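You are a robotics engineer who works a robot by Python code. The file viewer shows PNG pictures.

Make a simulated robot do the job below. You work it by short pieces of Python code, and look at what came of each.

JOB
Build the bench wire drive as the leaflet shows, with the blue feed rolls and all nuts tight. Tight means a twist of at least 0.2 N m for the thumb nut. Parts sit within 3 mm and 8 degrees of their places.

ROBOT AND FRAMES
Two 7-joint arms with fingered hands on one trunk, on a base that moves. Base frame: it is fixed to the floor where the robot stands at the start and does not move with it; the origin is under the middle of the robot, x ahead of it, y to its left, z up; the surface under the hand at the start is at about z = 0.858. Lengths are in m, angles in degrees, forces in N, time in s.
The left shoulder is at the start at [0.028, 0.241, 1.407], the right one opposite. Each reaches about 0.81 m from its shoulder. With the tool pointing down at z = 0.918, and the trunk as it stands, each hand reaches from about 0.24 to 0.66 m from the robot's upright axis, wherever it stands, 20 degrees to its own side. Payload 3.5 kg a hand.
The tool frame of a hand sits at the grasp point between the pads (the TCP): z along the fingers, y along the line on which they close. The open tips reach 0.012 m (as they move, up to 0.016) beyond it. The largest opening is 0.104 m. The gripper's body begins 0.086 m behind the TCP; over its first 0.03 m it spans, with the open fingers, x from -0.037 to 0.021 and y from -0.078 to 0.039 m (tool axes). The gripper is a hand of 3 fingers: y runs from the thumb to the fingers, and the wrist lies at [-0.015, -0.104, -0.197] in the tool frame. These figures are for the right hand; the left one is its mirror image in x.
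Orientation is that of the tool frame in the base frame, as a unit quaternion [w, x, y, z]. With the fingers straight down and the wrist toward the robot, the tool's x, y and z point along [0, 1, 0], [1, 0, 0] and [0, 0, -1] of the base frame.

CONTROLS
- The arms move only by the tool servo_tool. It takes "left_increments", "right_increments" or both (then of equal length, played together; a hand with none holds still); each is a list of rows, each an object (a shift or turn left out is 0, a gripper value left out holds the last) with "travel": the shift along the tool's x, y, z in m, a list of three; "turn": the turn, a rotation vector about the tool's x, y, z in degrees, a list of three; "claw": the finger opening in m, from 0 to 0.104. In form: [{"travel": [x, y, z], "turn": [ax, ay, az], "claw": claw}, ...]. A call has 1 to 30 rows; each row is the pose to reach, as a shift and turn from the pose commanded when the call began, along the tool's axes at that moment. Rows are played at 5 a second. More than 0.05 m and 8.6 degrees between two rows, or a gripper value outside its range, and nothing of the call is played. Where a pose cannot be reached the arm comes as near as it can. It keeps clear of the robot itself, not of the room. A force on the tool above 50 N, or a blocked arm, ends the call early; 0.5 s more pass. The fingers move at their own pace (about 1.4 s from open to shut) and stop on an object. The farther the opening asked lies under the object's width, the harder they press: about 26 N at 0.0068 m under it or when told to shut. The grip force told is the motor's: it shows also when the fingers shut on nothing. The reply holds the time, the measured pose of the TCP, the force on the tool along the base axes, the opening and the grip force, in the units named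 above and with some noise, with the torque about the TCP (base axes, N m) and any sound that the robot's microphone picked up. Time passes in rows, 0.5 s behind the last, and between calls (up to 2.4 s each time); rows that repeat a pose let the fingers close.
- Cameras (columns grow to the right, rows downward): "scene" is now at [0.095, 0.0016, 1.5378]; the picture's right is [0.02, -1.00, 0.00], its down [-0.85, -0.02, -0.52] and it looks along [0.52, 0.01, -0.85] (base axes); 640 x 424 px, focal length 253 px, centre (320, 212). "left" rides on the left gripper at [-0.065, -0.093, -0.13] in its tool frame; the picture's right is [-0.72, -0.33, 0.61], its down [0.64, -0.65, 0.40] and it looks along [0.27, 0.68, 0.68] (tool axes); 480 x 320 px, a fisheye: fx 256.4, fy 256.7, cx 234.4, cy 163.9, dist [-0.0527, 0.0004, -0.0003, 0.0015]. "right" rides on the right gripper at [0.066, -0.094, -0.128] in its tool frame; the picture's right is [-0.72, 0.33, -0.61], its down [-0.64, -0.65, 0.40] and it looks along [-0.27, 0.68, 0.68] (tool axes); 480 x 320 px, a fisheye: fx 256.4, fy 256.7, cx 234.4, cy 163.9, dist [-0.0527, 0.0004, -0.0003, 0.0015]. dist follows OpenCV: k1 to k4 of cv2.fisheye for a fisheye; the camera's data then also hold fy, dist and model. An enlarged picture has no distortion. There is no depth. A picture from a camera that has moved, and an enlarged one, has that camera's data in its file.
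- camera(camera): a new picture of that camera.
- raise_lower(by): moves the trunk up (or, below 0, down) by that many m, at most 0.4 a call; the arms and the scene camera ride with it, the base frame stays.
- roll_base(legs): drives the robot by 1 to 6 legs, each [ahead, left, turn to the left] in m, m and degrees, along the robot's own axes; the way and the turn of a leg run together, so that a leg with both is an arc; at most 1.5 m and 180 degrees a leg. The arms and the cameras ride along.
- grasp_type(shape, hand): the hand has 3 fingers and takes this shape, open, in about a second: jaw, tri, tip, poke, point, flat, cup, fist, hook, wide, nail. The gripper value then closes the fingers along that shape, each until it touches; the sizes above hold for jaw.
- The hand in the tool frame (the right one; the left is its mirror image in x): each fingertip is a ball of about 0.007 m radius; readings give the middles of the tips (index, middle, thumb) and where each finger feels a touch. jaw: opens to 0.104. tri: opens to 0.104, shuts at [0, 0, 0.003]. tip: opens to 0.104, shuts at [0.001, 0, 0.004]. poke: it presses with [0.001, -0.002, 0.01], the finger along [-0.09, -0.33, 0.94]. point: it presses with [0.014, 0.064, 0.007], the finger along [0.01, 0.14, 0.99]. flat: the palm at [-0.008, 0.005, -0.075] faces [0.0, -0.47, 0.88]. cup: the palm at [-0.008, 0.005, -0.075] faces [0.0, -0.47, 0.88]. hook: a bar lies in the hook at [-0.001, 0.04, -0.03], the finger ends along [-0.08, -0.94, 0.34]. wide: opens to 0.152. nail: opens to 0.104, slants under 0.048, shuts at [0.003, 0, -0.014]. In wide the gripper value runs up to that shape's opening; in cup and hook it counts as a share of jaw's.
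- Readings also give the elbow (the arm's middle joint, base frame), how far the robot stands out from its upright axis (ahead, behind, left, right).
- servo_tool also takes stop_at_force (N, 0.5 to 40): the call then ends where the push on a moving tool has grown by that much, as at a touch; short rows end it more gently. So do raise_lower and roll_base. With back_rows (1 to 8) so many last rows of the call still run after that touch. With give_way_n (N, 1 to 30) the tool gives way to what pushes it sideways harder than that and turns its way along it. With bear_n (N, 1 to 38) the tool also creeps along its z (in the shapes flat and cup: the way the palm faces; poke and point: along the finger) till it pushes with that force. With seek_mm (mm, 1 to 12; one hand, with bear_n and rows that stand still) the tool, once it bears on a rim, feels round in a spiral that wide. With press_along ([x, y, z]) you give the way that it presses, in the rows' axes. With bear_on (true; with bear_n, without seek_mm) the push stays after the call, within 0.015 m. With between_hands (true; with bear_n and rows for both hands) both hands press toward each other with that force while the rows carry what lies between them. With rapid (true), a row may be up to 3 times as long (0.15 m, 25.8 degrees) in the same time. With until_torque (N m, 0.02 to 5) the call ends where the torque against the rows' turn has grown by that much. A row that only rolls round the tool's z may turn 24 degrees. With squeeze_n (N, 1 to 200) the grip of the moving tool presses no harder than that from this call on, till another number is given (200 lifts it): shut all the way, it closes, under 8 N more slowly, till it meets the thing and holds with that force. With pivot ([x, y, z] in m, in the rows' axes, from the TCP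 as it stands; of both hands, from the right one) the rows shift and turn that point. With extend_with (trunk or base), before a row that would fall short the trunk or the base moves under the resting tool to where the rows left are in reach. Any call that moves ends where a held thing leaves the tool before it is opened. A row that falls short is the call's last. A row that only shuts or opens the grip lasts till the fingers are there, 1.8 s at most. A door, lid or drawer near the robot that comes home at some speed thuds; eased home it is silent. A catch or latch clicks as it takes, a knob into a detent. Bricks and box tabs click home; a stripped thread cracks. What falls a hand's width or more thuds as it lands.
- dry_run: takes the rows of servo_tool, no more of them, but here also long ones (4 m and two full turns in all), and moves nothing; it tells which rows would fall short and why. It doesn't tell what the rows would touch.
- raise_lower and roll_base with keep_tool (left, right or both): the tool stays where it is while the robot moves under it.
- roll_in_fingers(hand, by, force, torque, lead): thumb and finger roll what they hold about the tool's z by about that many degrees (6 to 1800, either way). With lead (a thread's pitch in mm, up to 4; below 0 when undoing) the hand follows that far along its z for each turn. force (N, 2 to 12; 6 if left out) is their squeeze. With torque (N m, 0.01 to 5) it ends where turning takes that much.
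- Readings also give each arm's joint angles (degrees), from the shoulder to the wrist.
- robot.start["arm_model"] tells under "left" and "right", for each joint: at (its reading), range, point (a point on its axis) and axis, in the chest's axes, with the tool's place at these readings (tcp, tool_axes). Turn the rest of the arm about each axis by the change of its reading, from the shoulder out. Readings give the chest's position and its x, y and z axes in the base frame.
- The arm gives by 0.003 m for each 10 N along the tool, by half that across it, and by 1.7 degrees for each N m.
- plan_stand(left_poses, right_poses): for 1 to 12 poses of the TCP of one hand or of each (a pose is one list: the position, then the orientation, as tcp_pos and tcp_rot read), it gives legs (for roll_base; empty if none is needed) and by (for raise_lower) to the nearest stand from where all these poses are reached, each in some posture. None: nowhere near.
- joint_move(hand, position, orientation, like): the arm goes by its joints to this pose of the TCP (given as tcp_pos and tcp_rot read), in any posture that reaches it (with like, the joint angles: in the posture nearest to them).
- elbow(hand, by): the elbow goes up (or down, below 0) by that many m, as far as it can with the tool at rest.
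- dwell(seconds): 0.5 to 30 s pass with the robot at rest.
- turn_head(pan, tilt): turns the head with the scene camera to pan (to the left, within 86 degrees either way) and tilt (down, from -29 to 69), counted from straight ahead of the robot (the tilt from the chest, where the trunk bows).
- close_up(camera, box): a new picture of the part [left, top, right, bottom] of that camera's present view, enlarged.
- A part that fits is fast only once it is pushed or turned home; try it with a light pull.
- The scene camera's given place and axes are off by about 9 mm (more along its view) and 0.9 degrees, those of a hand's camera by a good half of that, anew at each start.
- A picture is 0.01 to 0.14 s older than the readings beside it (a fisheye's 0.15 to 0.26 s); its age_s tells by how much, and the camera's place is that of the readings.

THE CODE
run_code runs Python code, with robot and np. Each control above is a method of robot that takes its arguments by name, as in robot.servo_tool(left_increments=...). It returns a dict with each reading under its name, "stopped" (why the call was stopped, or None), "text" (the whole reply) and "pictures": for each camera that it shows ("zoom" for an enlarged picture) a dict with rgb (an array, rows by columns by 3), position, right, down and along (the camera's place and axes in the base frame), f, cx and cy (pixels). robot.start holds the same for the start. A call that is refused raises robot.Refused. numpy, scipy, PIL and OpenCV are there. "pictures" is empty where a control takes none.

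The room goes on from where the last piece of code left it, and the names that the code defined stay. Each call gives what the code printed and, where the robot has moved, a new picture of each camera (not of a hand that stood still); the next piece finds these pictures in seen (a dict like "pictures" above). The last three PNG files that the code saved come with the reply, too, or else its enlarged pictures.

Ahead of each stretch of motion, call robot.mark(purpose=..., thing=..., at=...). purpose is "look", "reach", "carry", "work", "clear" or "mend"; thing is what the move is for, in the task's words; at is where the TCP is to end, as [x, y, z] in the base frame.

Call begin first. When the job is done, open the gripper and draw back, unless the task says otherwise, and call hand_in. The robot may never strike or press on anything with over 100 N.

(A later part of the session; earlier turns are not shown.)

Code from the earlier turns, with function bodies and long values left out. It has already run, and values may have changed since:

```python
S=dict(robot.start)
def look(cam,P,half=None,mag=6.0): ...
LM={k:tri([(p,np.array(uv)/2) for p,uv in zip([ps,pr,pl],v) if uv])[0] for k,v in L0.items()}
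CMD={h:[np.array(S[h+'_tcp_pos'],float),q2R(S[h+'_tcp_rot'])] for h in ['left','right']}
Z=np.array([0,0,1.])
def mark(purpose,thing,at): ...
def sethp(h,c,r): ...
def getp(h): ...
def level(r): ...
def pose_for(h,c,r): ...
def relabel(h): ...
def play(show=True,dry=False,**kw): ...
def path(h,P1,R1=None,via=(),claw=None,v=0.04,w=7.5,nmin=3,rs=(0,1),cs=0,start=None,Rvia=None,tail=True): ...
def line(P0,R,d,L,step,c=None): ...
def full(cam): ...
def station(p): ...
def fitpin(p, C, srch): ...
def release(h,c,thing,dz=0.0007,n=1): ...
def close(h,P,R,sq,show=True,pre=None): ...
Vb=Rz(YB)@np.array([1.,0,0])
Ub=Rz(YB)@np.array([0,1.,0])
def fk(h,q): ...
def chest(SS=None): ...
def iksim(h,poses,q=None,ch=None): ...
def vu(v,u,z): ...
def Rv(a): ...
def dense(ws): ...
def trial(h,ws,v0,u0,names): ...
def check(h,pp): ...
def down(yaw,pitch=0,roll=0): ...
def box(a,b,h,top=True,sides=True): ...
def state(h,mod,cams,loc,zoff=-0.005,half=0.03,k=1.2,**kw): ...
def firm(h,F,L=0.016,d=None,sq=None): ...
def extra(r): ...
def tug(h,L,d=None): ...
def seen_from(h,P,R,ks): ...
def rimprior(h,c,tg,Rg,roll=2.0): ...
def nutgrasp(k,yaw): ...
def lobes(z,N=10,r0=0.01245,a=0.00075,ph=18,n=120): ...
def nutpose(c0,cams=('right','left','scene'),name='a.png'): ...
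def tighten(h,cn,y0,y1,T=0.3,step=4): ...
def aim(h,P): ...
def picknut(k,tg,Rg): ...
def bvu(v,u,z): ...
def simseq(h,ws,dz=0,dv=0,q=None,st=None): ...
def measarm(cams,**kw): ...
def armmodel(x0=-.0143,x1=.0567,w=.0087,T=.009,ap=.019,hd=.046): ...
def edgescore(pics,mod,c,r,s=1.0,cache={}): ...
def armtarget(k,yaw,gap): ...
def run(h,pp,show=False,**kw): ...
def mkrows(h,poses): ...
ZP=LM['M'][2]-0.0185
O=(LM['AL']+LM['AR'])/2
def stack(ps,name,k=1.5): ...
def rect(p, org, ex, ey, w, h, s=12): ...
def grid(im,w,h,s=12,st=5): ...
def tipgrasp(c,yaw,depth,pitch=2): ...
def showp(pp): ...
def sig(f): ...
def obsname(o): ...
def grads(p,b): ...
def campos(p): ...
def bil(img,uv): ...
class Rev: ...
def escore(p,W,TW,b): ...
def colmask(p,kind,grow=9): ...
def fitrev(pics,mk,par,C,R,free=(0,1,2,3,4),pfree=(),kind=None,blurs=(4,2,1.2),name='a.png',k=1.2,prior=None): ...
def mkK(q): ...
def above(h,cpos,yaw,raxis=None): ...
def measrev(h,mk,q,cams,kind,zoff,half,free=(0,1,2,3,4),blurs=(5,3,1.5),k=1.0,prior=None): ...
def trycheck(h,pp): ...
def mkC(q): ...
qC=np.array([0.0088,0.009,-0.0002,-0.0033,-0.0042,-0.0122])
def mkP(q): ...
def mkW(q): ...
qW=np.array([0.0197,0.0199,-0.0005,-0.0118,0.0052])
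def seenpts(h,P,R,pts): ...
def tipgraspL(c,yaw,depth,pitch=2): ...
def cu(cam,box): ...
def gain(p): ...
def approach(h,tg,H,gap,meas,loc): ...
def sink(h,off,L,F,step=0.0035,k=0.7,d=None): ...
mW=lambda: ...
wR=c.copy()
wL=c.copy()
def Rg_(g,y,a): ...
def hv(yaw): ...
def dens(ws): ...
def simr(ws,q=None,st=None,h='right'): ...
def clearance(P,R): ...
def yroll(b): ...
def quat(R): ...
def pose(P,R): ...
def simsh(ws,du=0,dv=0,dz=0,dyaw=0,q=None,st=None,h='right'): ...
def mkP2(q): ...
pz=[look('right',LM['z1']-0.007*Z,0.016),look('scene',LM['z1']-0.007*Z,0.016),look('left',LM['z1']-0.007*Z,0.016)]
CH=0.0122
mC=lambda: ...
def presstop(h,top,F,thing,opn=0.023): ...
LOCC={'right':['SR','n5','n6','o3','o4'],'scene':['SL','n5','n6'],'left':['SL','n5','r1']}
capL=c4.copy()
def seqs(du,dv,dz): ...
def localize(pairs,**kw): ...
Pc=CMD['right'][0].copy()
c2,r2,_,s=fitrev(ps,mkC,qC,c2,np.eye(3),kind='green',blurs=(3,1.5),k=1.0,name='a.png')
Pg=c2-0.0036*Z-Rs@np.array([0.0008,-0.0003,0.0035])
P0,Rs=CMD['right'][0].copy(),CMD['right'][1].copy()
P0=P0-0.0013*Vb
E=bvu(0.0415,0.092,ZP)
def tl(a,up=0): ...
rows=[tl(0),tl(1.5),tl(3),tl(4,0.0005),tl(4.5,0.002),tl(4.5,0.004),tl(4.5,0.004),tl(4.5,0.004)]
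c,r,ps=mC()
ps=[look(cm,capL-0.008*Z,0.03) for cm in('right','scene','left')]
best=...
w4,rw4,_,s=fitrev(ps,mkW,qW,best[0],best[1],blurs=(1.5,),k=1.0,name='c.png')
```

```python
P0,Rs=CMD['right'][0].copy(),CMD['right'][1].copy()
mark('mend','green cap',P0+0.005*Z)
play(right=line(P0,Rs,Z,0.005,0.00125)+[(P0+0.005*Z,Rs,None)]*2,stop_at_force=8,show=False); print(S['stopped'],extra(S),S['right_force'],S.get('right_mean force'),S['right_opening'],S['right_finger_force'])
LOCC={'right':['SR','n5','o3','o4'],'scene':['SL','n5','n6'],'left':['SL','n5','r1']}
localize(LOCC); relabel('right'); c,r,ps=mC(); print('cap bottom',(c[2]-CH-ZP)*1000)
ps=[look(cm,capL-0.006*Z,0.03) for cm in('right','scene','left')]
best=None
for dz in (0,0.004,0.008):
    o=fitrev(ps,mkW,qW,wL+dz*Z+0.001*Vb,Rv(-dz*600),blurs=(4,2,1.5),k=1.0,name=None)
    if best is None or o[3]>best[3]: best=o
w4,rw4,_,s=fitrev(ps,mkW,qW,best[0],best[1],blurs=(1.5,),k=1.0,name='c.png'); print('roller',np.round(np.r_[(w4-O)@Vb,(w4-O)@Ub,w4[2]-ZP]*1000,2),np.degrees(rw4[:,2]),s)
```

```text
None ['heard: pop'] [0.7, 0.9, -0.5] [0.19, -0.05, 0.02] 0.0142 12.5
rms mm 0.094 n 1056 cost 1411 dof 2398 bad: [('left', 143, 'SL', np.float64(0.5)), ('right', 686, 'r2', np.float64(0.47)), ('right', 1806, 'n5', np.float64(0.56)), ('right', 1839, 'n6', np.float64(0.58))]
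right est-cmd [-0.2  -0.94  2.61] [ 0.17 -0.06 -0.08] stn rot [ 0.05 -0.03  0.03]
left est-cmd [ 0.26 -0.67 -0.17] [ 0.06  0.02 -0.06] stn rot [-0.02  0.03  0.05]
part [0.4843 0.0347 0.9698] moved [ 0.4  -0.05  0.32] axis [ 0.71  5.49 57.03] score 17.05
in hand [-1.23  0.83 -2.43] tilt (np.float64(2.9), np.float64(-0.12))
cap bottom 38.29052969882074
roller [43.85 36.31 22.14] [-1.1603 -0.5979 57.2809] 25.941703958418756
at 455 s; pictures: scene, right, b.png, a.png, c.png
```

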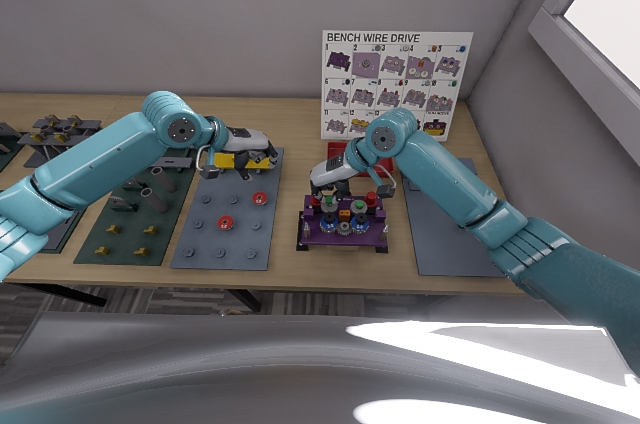

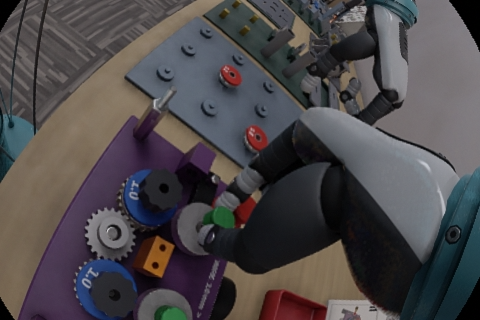

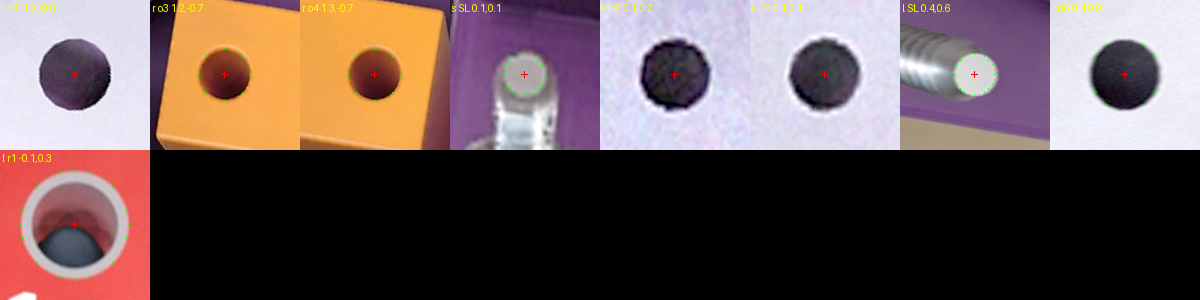

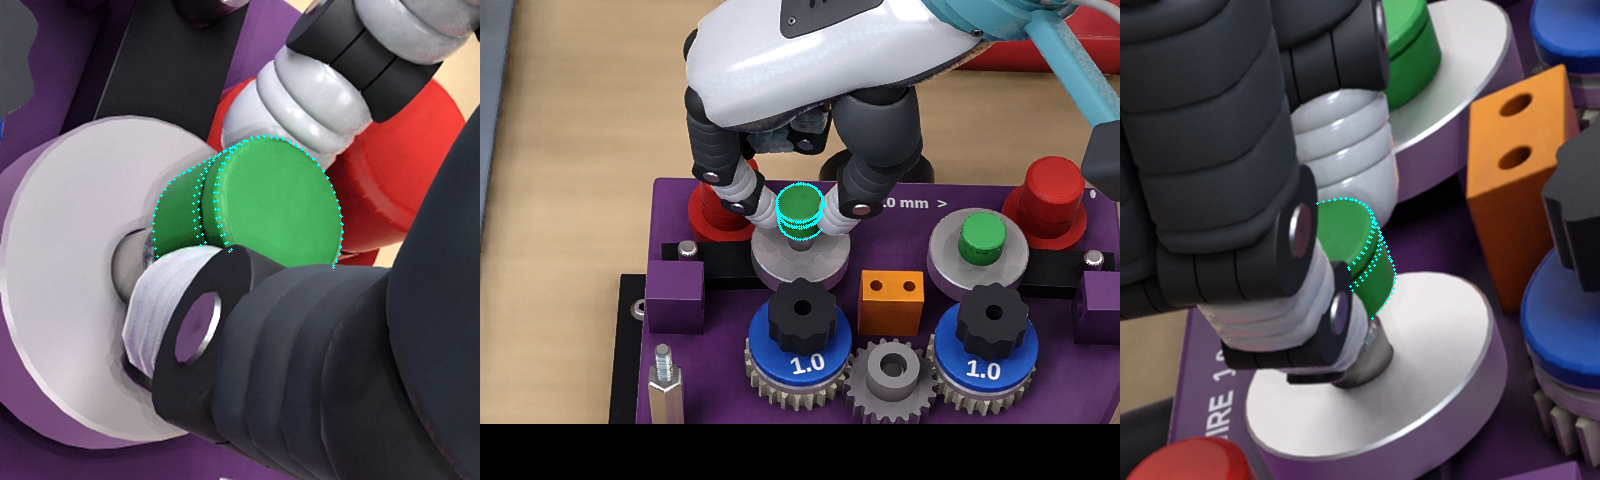

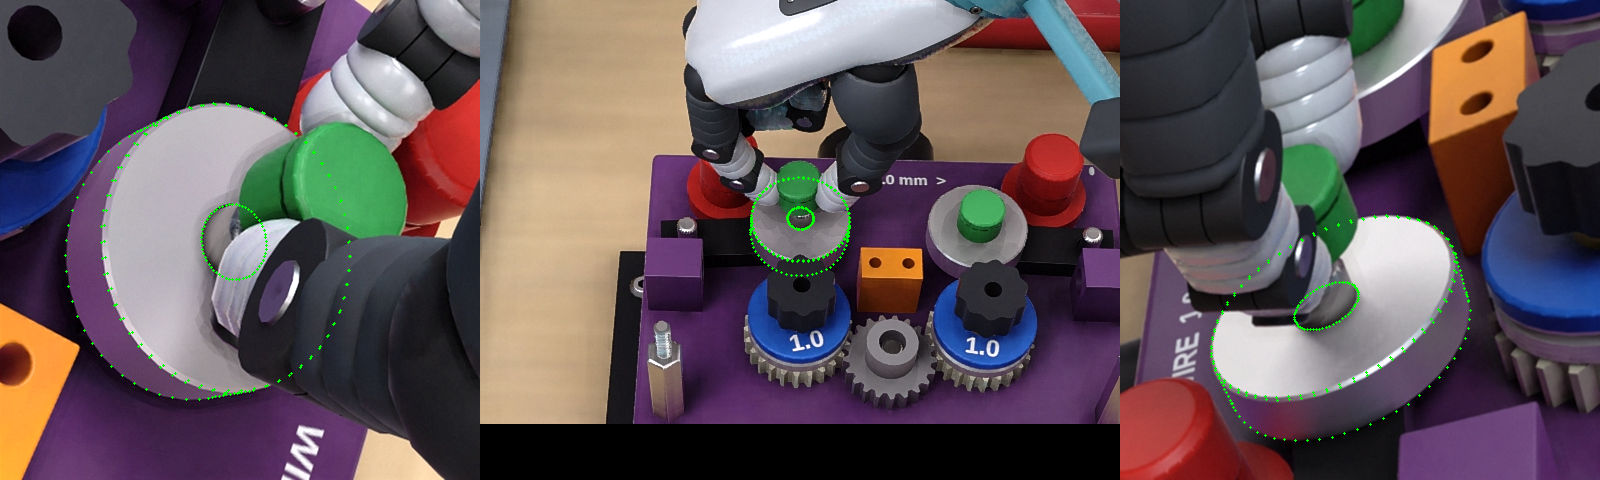

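```python
pp_=[look(cm,w4+0.002*Z,0.024) for cm in('right','scene','left')]
c_,_,q,s=fitrev(pp_,mkP2,[0.0048],np.r_[w4[:2],ZP+0.029],np.eye(3),free=(0,1),name='c.png',k=1.0,blurs=(2,1.2)); print('pin-roller',(c_-w4)*1000)
tgL=np.r_[(c_[:2]+w4[:2])/2+np.array([0.0001,0.0001]),ZP+0.0298]
mark('mend','green cap',CMD['right'][0]-0.012*Z)
c,r=getp('right'); P1,R1=pose_for('right',tgL+(CH+0.002)*Z,level(r))
run('right',path('right',P1,R1,v=0.004,w=2.5,nmin=4))
localize(LOCC); relabel('right'); c,r,ps=mC(); off=c-CH*r[:,2]-tgL; print('off',off*1000,(c-tgL)*1000)
```

```text
pin-roller [-0.0809 -0.0029  6.8643]
  check right: elbow u -0.189 z 1.103 ik err 0.1 end q [ 39.  19. -46.  93.  62. -73. -38.] margin [105.  40.  99.  51. 102.  39. 134.]
right 4 rows t 456.0 [0.4833, 0.0337, 0.9614] F [-0.4, 0.2, 0.0] open 0.0143 11.7 []
rms mm 0.093 n 1065 cost 1430 dof 2419 bad: [('left', 143, 'SL', np.float64(0.5)), ('right', 686, 'r2', np.float64(0.47)), ('right', 1806, 'n5', np.float64(0.56)), ('right', 1839, 'n6', np.float64(0.58))]
right est-cmd [-0.06  0.09 -0.81] [-0.05 -0.1  -0.08] stn rot [0.1  0.06 0.  ]
left est-cmd [ 0.23 -0.61 -0.45] [ 0.07  0.02 -0.05] stn rot [-0.04  0.03  0.05]
part [0.4844 0.0331 0.9628] moved [-0.16 -0.18  0.36] axis [-0.34  0.53 57.29] score 16.96
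in hand [-1.13  0.64 -2.8 ] tilt (np.float64(3.29), np.float64(0.26))
off [-0.1491 -0.1977  1.5511] [-0.2223 -0.0844 13.7504]
at 456 s; pictures: scene, right, c.png, b.png, a.png
```

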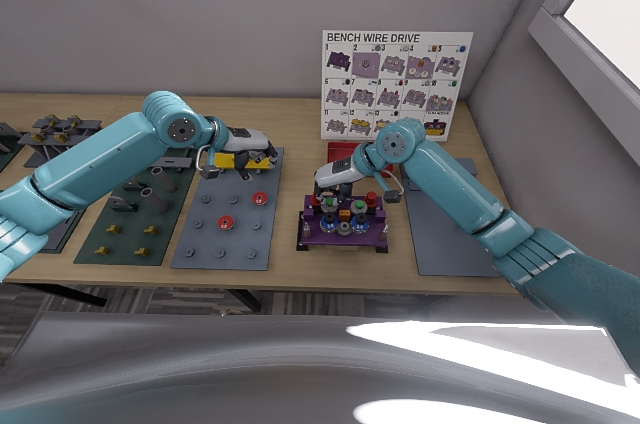

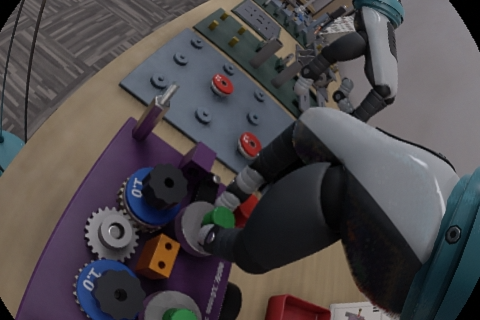

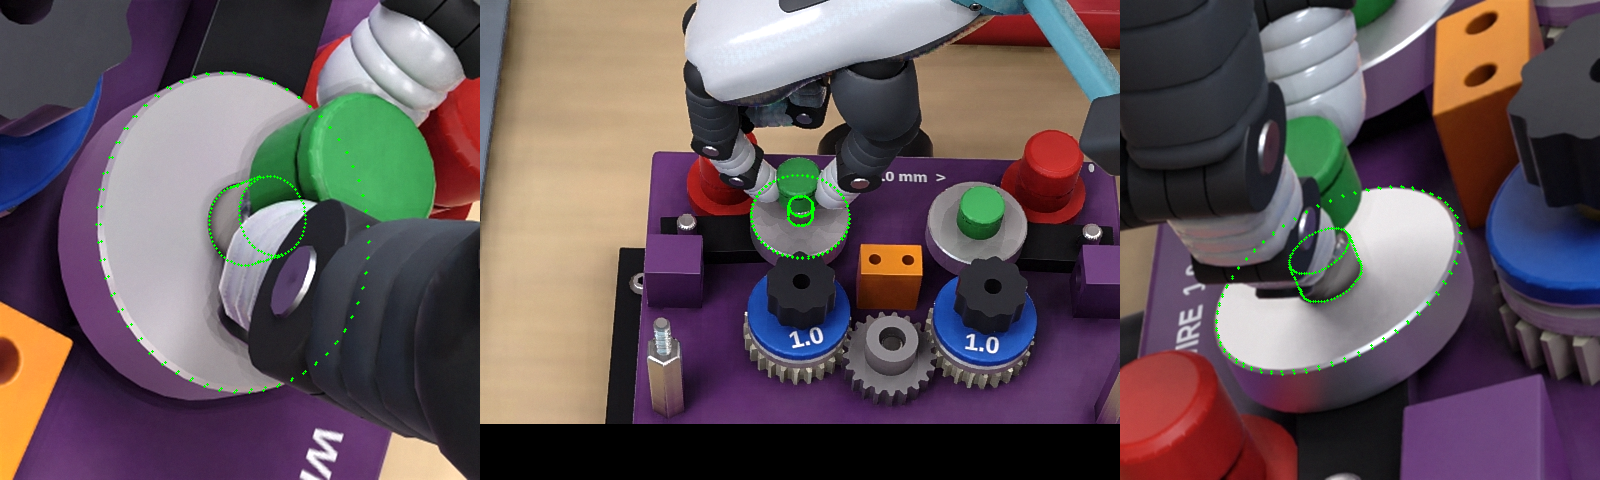

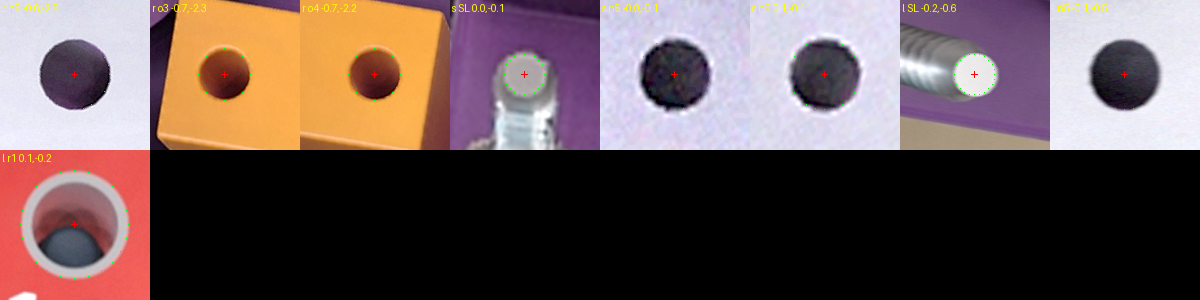

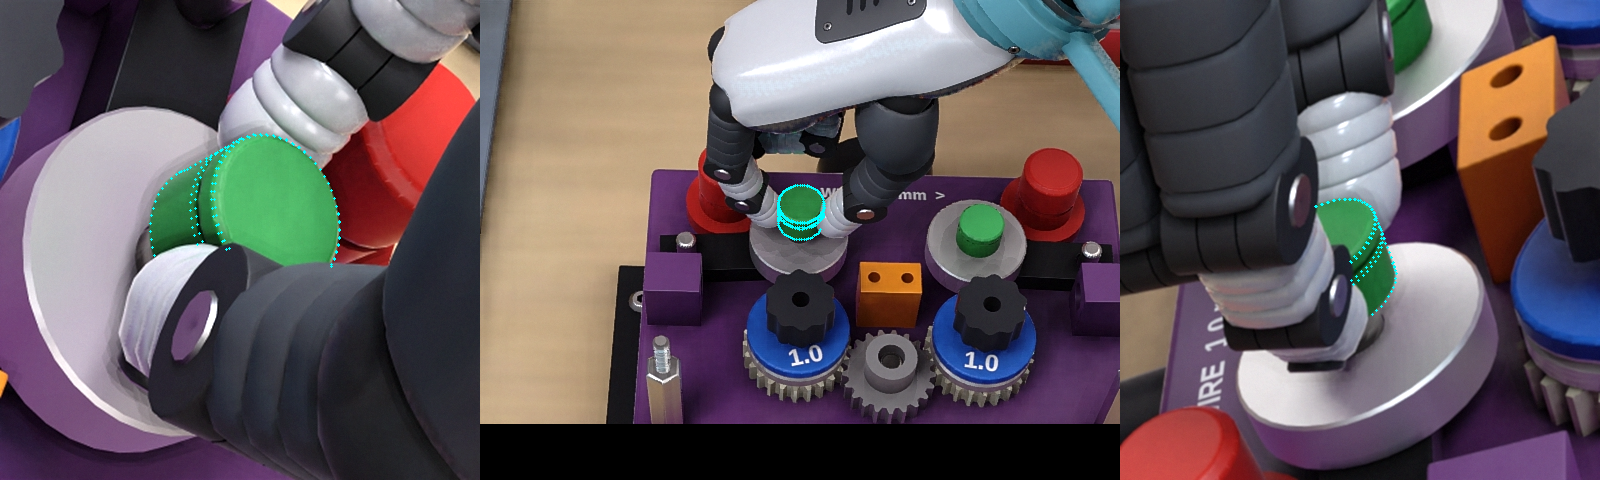

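```python
P0,Rs=CMD['right'][0].copy(),CMD['right'][1].copy()
P1=P0-0.0053*Z
mark('mend','green cap',P1-0.0026*Vb)
play(right=line(P0,Rs,-Z,0.0053,0.0018)+[(P1,Rs,None),(P1-0.0014*Vb,Rs,None),(P1-0.0028*Vb,Rs,None)],stop_at_force=3,show=False); print(S['stopped'],extra(S),S['right_force'])
localize(LOCC); relabel('right'); c,r,ps=mC(); print('cap bottom',(c[2]-CH-ZP)*1000,np.round(np.r_[(c-O)@Vb,(c-O)@Ub]*1000,2))
ps=[look(cm,capL-0.008*Z,0.026) for cm in('right','scene','left')]
w4,rw4,_,s=fitrev(ps,mkW,qW,np.r_[c[:2],wL[2]],np.eye(3),blurs=(4,2,1.5),k=1.0,name='c.png'); print('roller',np.round(np.r_[(w4-O)@Vb,(w4-O)@Ub,w4[2]-ZP]*1000,2),np.degrees(rw4[:,2]),s)
```

```text
None [] [1.1, 0.1, 0.7]
rms mm 0.093 n 1074 cost 1441 dof 2440 bad: [('left', 143, 'SL', np.float64(0.5)), ('right', 686, 'r2', np.float64(0.47)), ('right', 1806, 'n5', np.float64(0.56)), ('right', 1839, 'n6', np.float64(0.58))]
right est-cmd [ 0.2  -0.25 -0.06] [-0.12 -0.13  0.02] stn rot [ 0.03  0.05 -0.  ]
left est-cmd [ 0.4  -0.56 -0.58] [ 0.09  0.04 -0.03] stn rot [-0.07  0.04  0.04]
part [0.482  0.0336 0.957 ] moved [ 0.24  0.32 -0.49] axis [-2.21  1.66 57.23] score 15.99
in hand [-1.27  0.99 -2.3 ] tilt (np.float64(3.78), np.float64(2.21))
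cap bottom 25.509156486975492 [41.31 36.44]
roller [41.84 36.37 22.1 ] [-1.4367 -0.9899 57.2692] 19.71422932760812
at 458 s; pictures: scene, right, b.png, a.png, c.png
```

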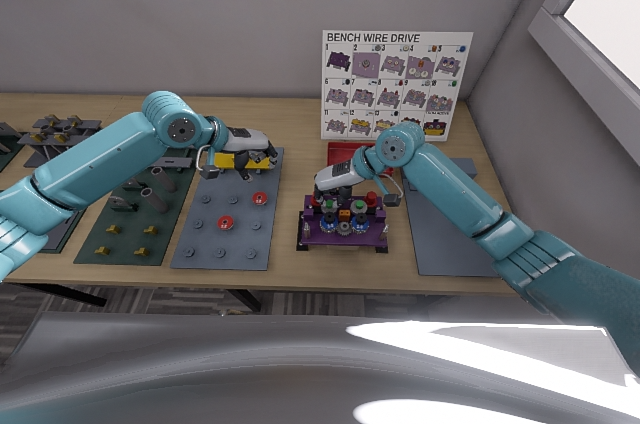

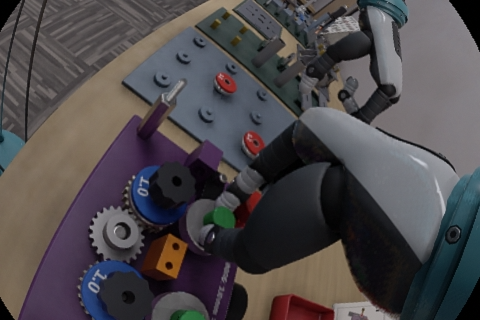

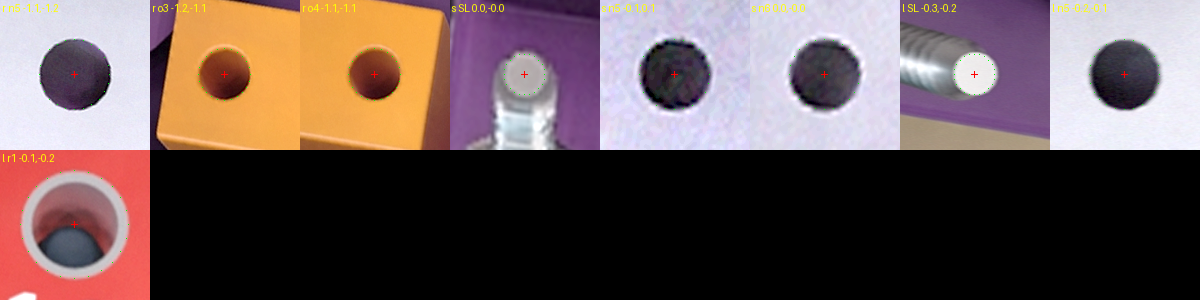

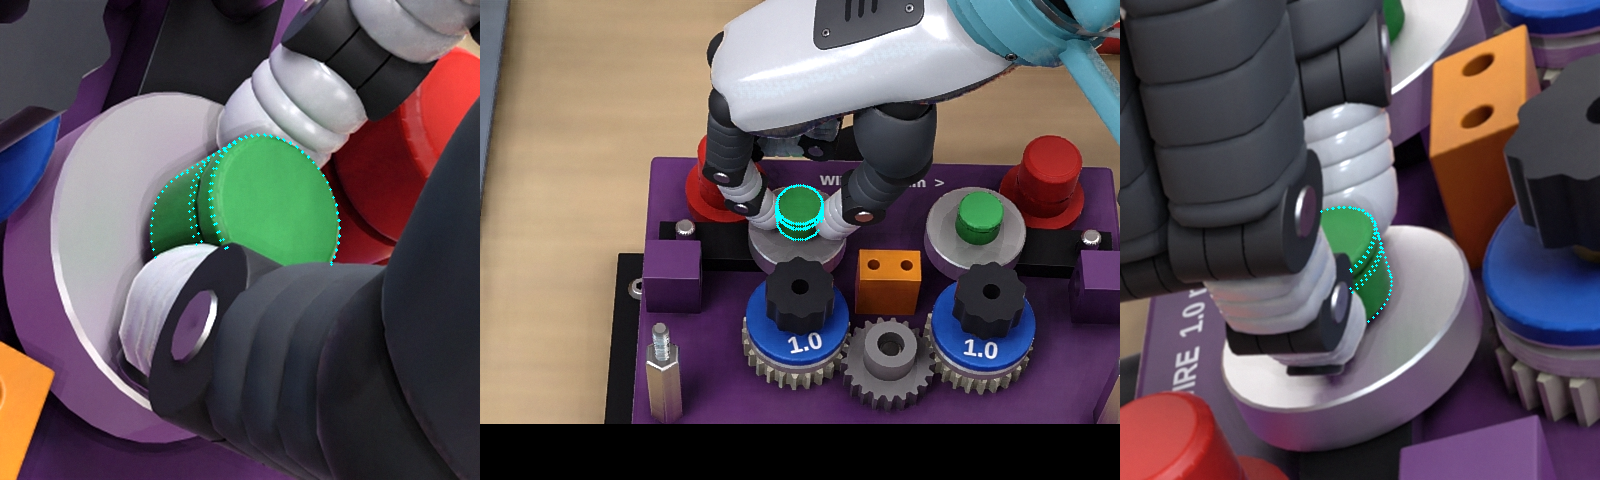

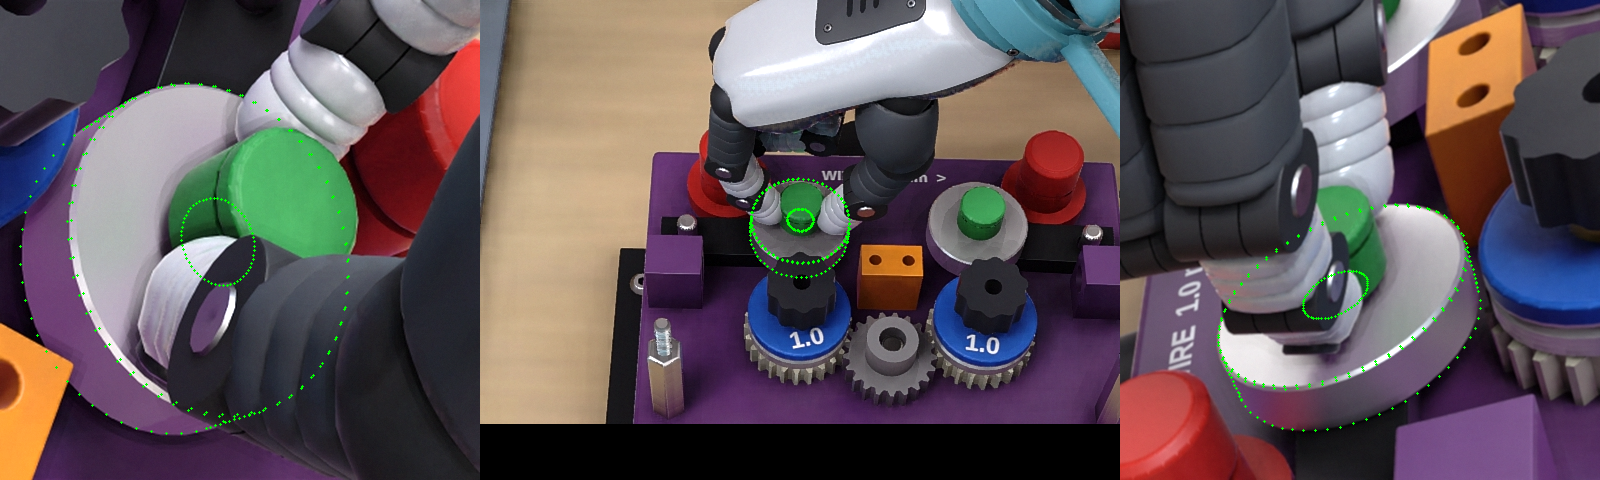

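```python
ct=np.r_[(c[:2]+w4[:2])/2,ZP+0.0238+CH]
Pt=presstop('right',ct+0.001*Z,24,'green cap'); print(extra(S))
localize(LOCC); relabel('right')
ps=[look(cm,ct-0.003*Z,0.018) for cm in('right','scene','left')]
c2,r2,_,s=fitrev(ps,mkC,qC,ct,np.eye(3),kind='green',blurs=(3,1.5),k=1.0,name='c.png'); print((c2[2]-CH-ZP)*1000,np.degrees(r2[:,2]),s)
tp=np.array(S['right_fingertips']);tipm=np.r_[(tp[0,:2]+tp[2,:2])/2*0.6+np.array([0.0012,-0.0015])*0.4,0.011]
Rs=CMD['right'][1].copy();Pt=c2+0.002*Z-Rs@tipm-0.0005*Vb;print((Pt-CMD['right'][0])*1000)
d=-Z-0.06*Vb;d/=np.linalg.norm(d)
play(right=[(Pt,Rs,None)]+line(Pt,Rs,d,0.02,0.0025),stop_at_force=26,show=False)
print(S['stopped'],extra(S),S['right_force'],S['right_fingertips'])
localize(LOCC); relabel('right')
ps=[look(cm,ct-0.008*Z,0.026) for cm in('right','scene','left')]
w4,rw4,_,s=fitrev(ps,mkW,qW,w4,np.eye(3),blurs=(4,2,1.5),k=1.0,name=None); print('roller',np.round(np.r_[(w4-O)@Vb,(w4-O)@Ub,w4[2]-ZP]*1000,2),np.degrees(rw4[:,2]),s)
for h0 in (22.5,23.9):
    c2,r2,_,s=fitrev(ps,mkC,qC,np.r_[w4[:2],ZP+h0/1000+CH],np.eye(3),free=(0,1,2),kind='green',blurs=(2,1.5),k=1.0); print(h0,round((c2[2]-CH-ZP)*1000,2),np.round((c2-w4)*1000,2),round(s,2))
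```

```text
None [[0.001, 0.0056, 0.0041], [-0.009, -0.0034, -0.0465], [0.0001, -0.0072, 0.0043]] None [-0.3, 0.3, 0.4] 0.0001
[]
rms mm 0.093 n 1083 cost 1449 dof 2461 bad: [('left', 143, 'SL', np.float64(0.5)), ('right', 686, 'r2', np.float64(0.47)), ('right', 1806, 'n5', np.float64(0.56)), ('right', 1839, 'n6', np.float64(0.58))]
right est-cmd [-0.08  0.06 -0.95] [0.03 0.12 0.01] stn rot [ 0.01 -0.    0.01]
left est-cmd [ 0.28 -0.51 -0.45] [ 0.09  0.02 -0.03] stn rot [-0.07  0.03  0.04]
23.919037857495496 [-0.0993 -0.1238 57.2956] 17.697272130646144
[-0.3785  0.6577 -1.391 ]
stopped in row 9 (right hand): the force on the tool changed by as much as was asked; the commanded pose now lies on the row's line, as far along as the tool got ['heard: snap'] [-0.2, -0.9, 4.1] [[0.0016, 0.0022, 0.004], [-0.0093, -0.0034, -0.0524], [-0.0012, -0.0075, 0.0049]]
rms mm 0.213 n 1092 cost 1806 dof 2485 bad: [('right', 1806, 'n5', np.float64(0.56)), ('right', 1839, 'n6', np.float64(0.58)), ('right', 1926, 'n5', np.float64(3.26)), ('right', 1927, 'o3', np.float64(3.51)), ('right', 1928, 'o4', np.float64(3.37)), ('left', 1932, 'SL', np.float64(1.37)), ('left', 1933, 'n5', np.float64(1.22)), ('left', 1934, 'r1', np.float64(1.61))]
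right est-cmd [ 0.52 -2.21 -0.72] [-0.04  0.06  0.1 ] stn rot [ 0.11  0.01 -0.  ]
left est-cmd [ 0.08 -1.41  0.06] [ 0.02  0.02 -0.03] stn rot [-0.02  0.02 -0.  ]
re-solving 0.0035125696249979662
rms mm 0.093 n 1092 cost 1531 dof 2485 bad: [('left', 143, 'SL', np.float64(0.52)), ('right', 686, 'r2', np.float64(0.47)), ('right', 1806, 'n5', np.float64(0.55)), ('right', 1839, 'n6', np.float64(0.58))]
roller [41.55 36.61 22.3 ] [-0.6525  0.1889 57.2918] 18.680613189501752
22.5 22.89 [-0.02 -0.16 12.79] 12.73
23.9 24.51 [ 0.13  0.21 14.41] 11.27
at 467 s; pictures: scene, right, c.png, b.png, a.png
```

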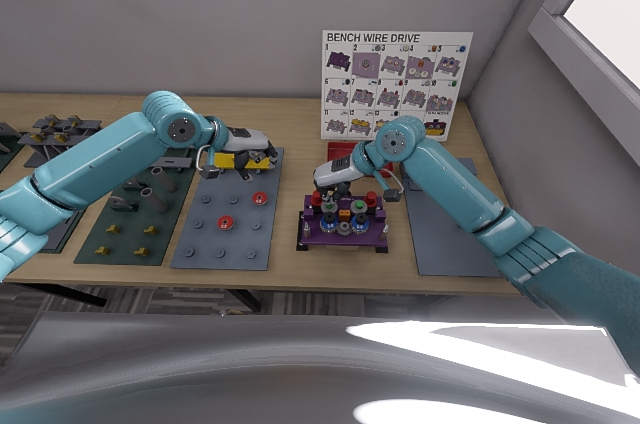

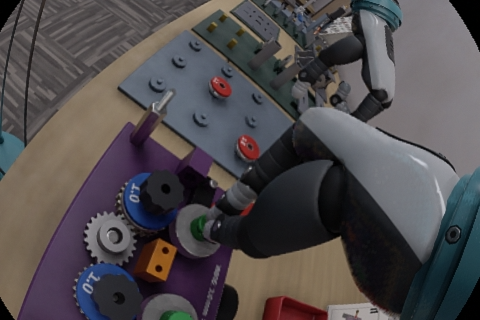

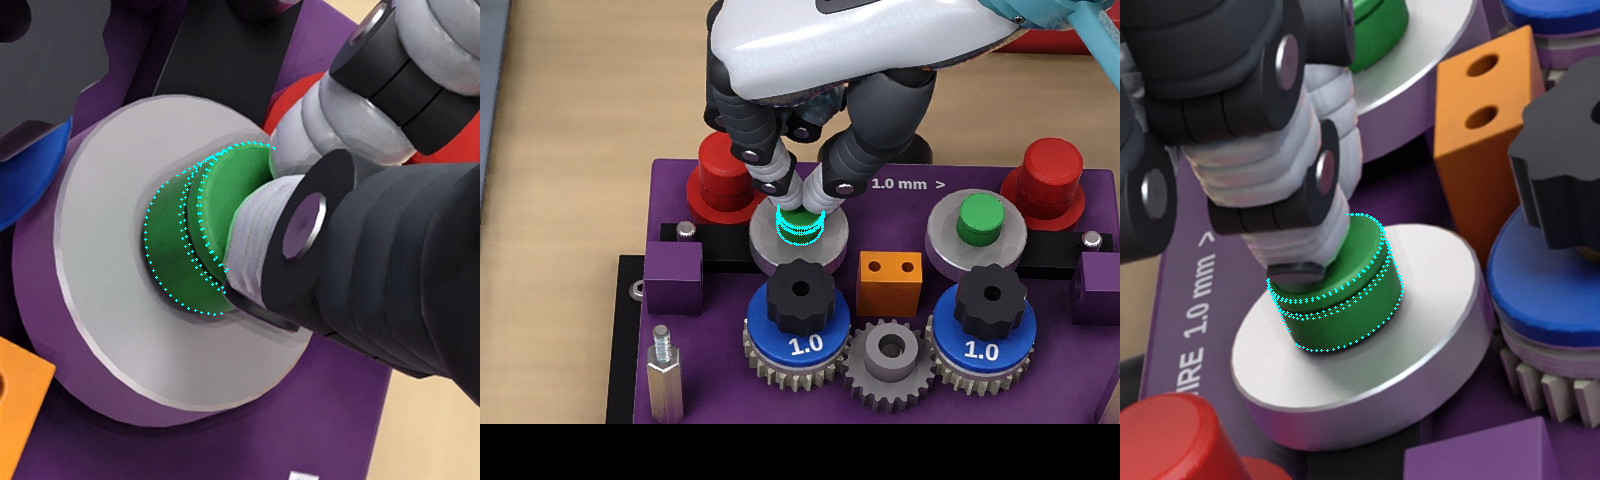

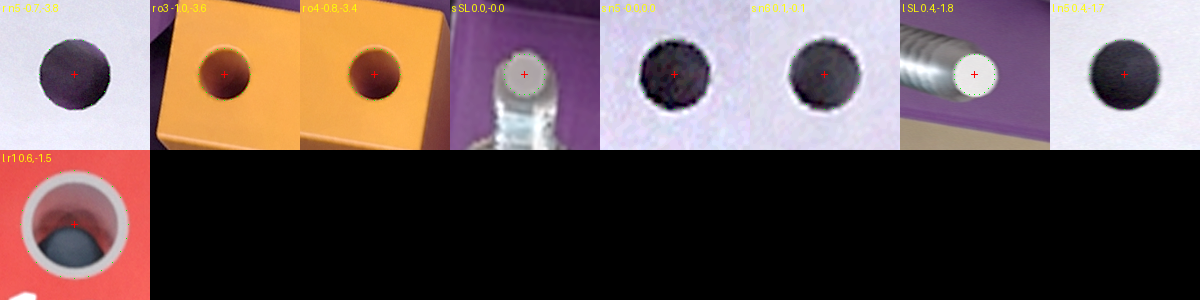

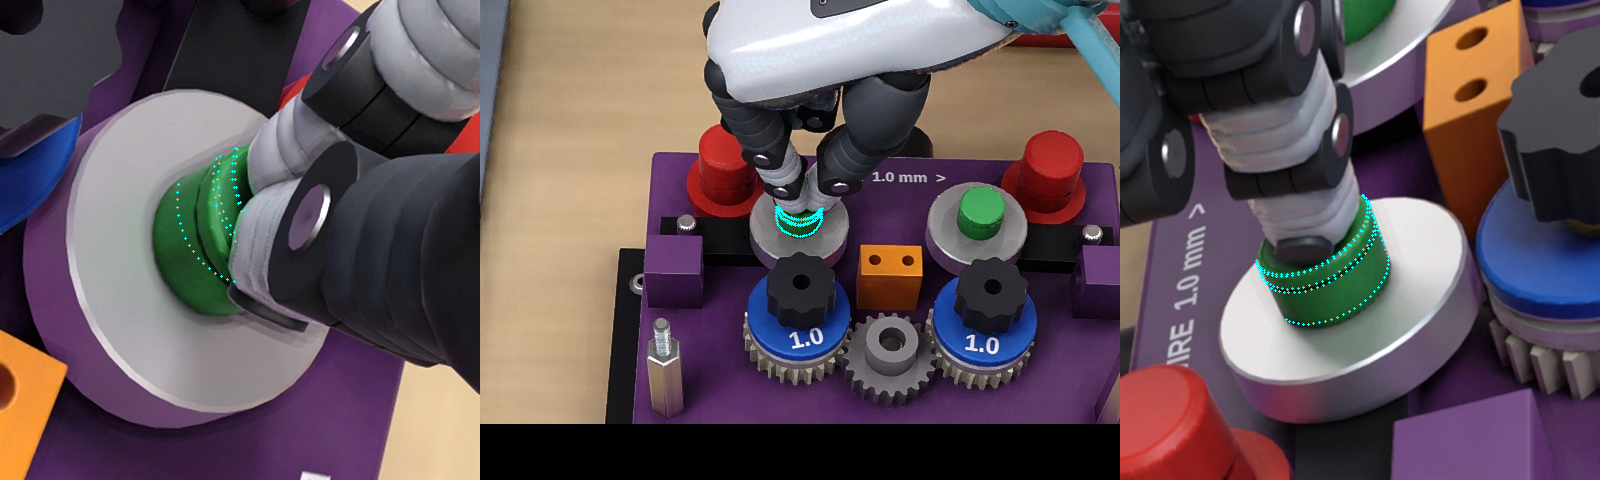

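```python
def mkH(q):
    rt,rb,zc,zb,rh=q
    return Rev([(rb,zb,zc)],[(rt,0),(rb,zb),(rh,0)],[(rb,zb,zc)])
ch_,_,qH,s=fitrev(pz,mkH,[0.0084,0.0087,-0.0007,-0.015,0.0017],LM['z1'],np.eye(3),free=(0,1),pfree=(0,1,3),kind='brass',blurs=(2,1.5),k=1.0)
print((ch_-LM['z1'])*1000,qH*1000)
GD=0.0042
def ggrasp(top,yaw,a,depth=GD):
    R=Rg_(-Z,hv(yaw),a); return top-depth*Z-R@np.array([0.0007,-0.0003,0.0035]),R
P0=CMD['right'][0].copy()
for yw in (-10,-20):
    Pg,Rg=ggrasp(LM['z2'],yw,30); Ph=Pg+0.02*Z
    via=[P0+0.025*Z,P0+0.035*Z-0.01*Ub,bvu(0.11,-0.08,0.995),bvu(0.19,-0.22,0.98),Ph+0.035*Z]
    pp=path('right',Ph,Rg,via=via,claw=0.030,rs=(0.1,0.75),cs=0.15)
    print(yw,len(pp),min(clearance(P,R)[0] for P,R,_ in pp)); trycheck('right',pp+[(Pg,Rg,None)])
for P,R,c in pp: print(np.round(np.r_[(P-O)@Vb,(P-O)@Ub,P[2]]*1000),c)
```

```text
[-0.0702  0.0462  0.    ] [  8.2747   8.7008  -0.7    -15.2378   1.7   ]
-10 22 (np.float64(0.011937949059699332), 'kL')
  check right: elbow u -0.253 z 1.104 ik err 0.1 end q [ 44.  22. -38.  57.  -2. -59.  20.] margin [104.  42. 101.  44. 100.  39. 136.]
-20 24 (np.float64(0.011656640175781007), 'kL')
  check right: elbow u -0.246 z 1.104 ik err 0.2 end q [ 48.  18. -40.  50.  -6. -64.  30.] margin [105.  41. 101.  43. 100.  38. 136.]
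[ 41.  36. 968.] None
[ 42.  34. 976.] None
[ 47.  24. 985.] None
[ 57.   6. 989.] 0.03
[ 70. -17. 991.] 0.03
[ 84. -41. 991.] 0.03
[ 98. -65. 990.] 0.03
[112. -89. 988.] 0.03
[ 126. -113.  986.] 0.03
[ 139. -137.  983.] 0.03
[ 153. -161.  980.] 0.03
[ 166. -185.  976.] 0.03
[ 180. -210.  971.] 0.03
[ 193. -234.  966.] 0.03
[ 205. -257.  959.] 0.03
[ 215. -275.  953.] 0.03
[ 222. -289.  946.] 0.03
[ 226. -299.  940.] 0.03
[ 229. -305.  933.] 0.03
[ 231. -308.  928.] 0.03
[ 231. -309.  925.] 0.03
[ 231. -309.  923.] 0.03
[ 231. -309.  922.] 0.03
[ 231. -309.  922.] 0.03
at 467 s; pictures: a.png
```

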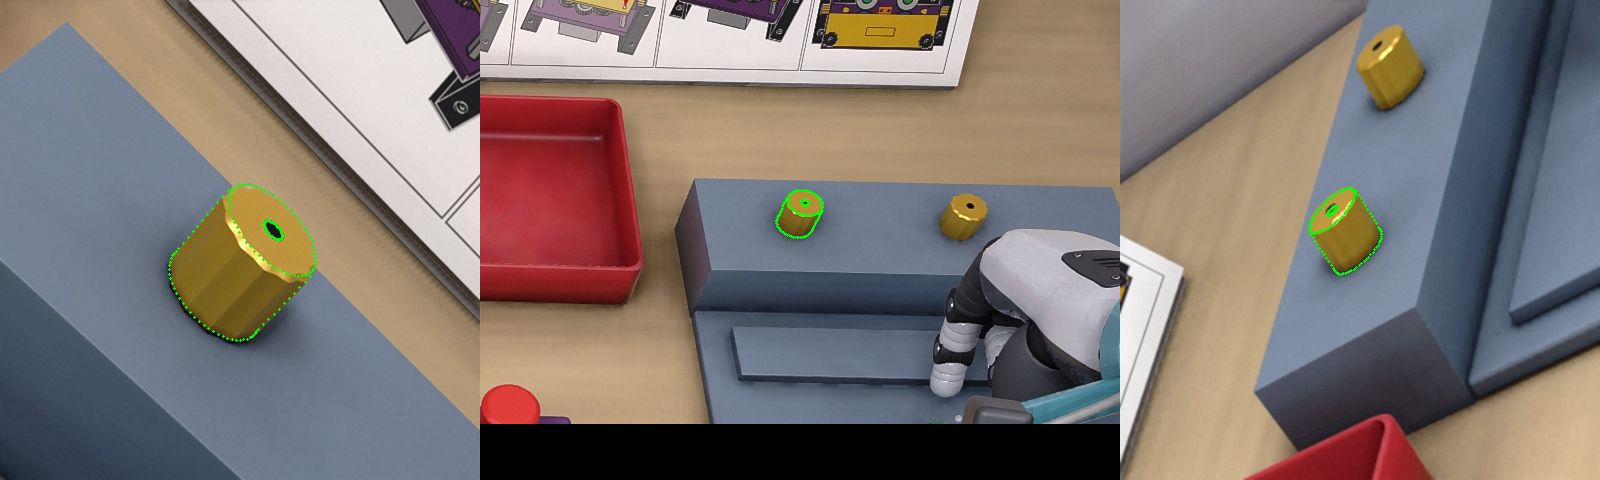

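```python
Pg,Rg=ggrasp(LM['z2'],-12,30); Ph=Pg+0.018*Z
pp=path('right',Ph,Rg,via=via,claw=0.030,rs=(0.1,0.75),cs=0.15)
mark('reach','brass wire guide',Pg)
run('right',pp)
full('right');full('scene');full('left')
localize({'right':['z2'],'scene':['SL','SR','n5','n6','z1'],'left':['SL','n5','n6','r1','o3']}); relabel('right')
for nm,w0 in(('L',w4),('R',wR)):
    ps=[look(cm,w0+0.002*Z,0.026) for cm in('scene','left')]
    w5,_,_,s=fitrev(ps,mkW,qW,w0,np.eye(3),free=(0,1,2),blurs=(3,1.5),k=1.0,name=None); print(nm,'roller',np.round(np.r_[(w5-O)@Vb,(w5-O)@Ub,w5[2]-ZP]*1000,2))
    for h0 in (22.5,23.9):
        c2,r2,_,s=fitrev(ps,mkC,qC,np.r_[w5[:2],ZP+h0/1000+CH],np.eye(3),free=(0,1,2),kind='green',blurs=(2,1.5),k=1.0,name='a.png' if (nm,h0)==('L',22.5) else None); print('  ',h0,round((c2[2]-CH-ZP)*1000,2),np.round((c2-w5)*1000,2),round(s,2))
pz2=[look('right',LM['z2']-0.007*Z,0.016),look('scene',LM['z2']-0.007*Z,0.016)]
cz,_,_,s=fitrev(pz2,mkH,qH,LM['z2'],np.eye(3),free=(0,1),kind='brass',blurs=(3,1.5),k=1.0,name='c.png'); print((cz-LM['z2'])*1000)
```

```text
check right: elbow u -0.252 z 1.104 ik err 0.1 end q [ 45.  22. -38.  60.  -2. -63.  21.] margin [104.  42. 101.  44. 100.  39. 136.]
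right 22 rows t 471.9 [0.6122, -0.3361, 0.9205] F [0.9, -0.9, -0.5] open 0.0309 0.1 []
rms mm 0.194 n 1103 cost 1609 dof 2510 bad: [('left', 143, 'SL', np.float64(0.52)), ('right', 686, 'r2', np.float64(0.47)), ('right', 1806, 'n5', np.float64(0.55)), ('right', 1839, 'n6', np.float64(0.58)), ('scene', 1949, 'z1', np.float64(5.64))]
drop scene z1 5.64
rms mm 0.093 n 1102 cost 1540 dof 2508 bad: [('left', 143, 'SL', np.float64(0.52)), ('right', 686, 'r2', np.float64(0.47)), ('right', 1806, 'n5', np.float64(0.55)), ('right', 1839, 'n6', np.float64(0.58))]
right est-cmd [ 0.15  1.49 -0.43] [-0.12  0.06  0.3 ] stn rot [ 0.01  0.05 -0.01]
left est-cmd [ 0.36 -0.55 -0.43] [ 0.05  0.03 -0.06] stn rot [-0.02  0.04  0.04]
L roller [41.37 36.57 22.35]
   22.5 23.05 [-0.03 -0.1  12.9 ] 18.75
   23.9 23.05 [-0.03 -0.1  12.9 ] 18.75
R roller [ 42.64 -35.2   22.29]
   22.5 23.02 [ 0.02 -0.29 12.93] 19.44
   23.9 23.01 [ 0.02 -0.32 12.93] 19.44
[-0.0088  0.2003  0.    ]
at 472 s; pictures: scene, right, b.png, a.png, c.png
```

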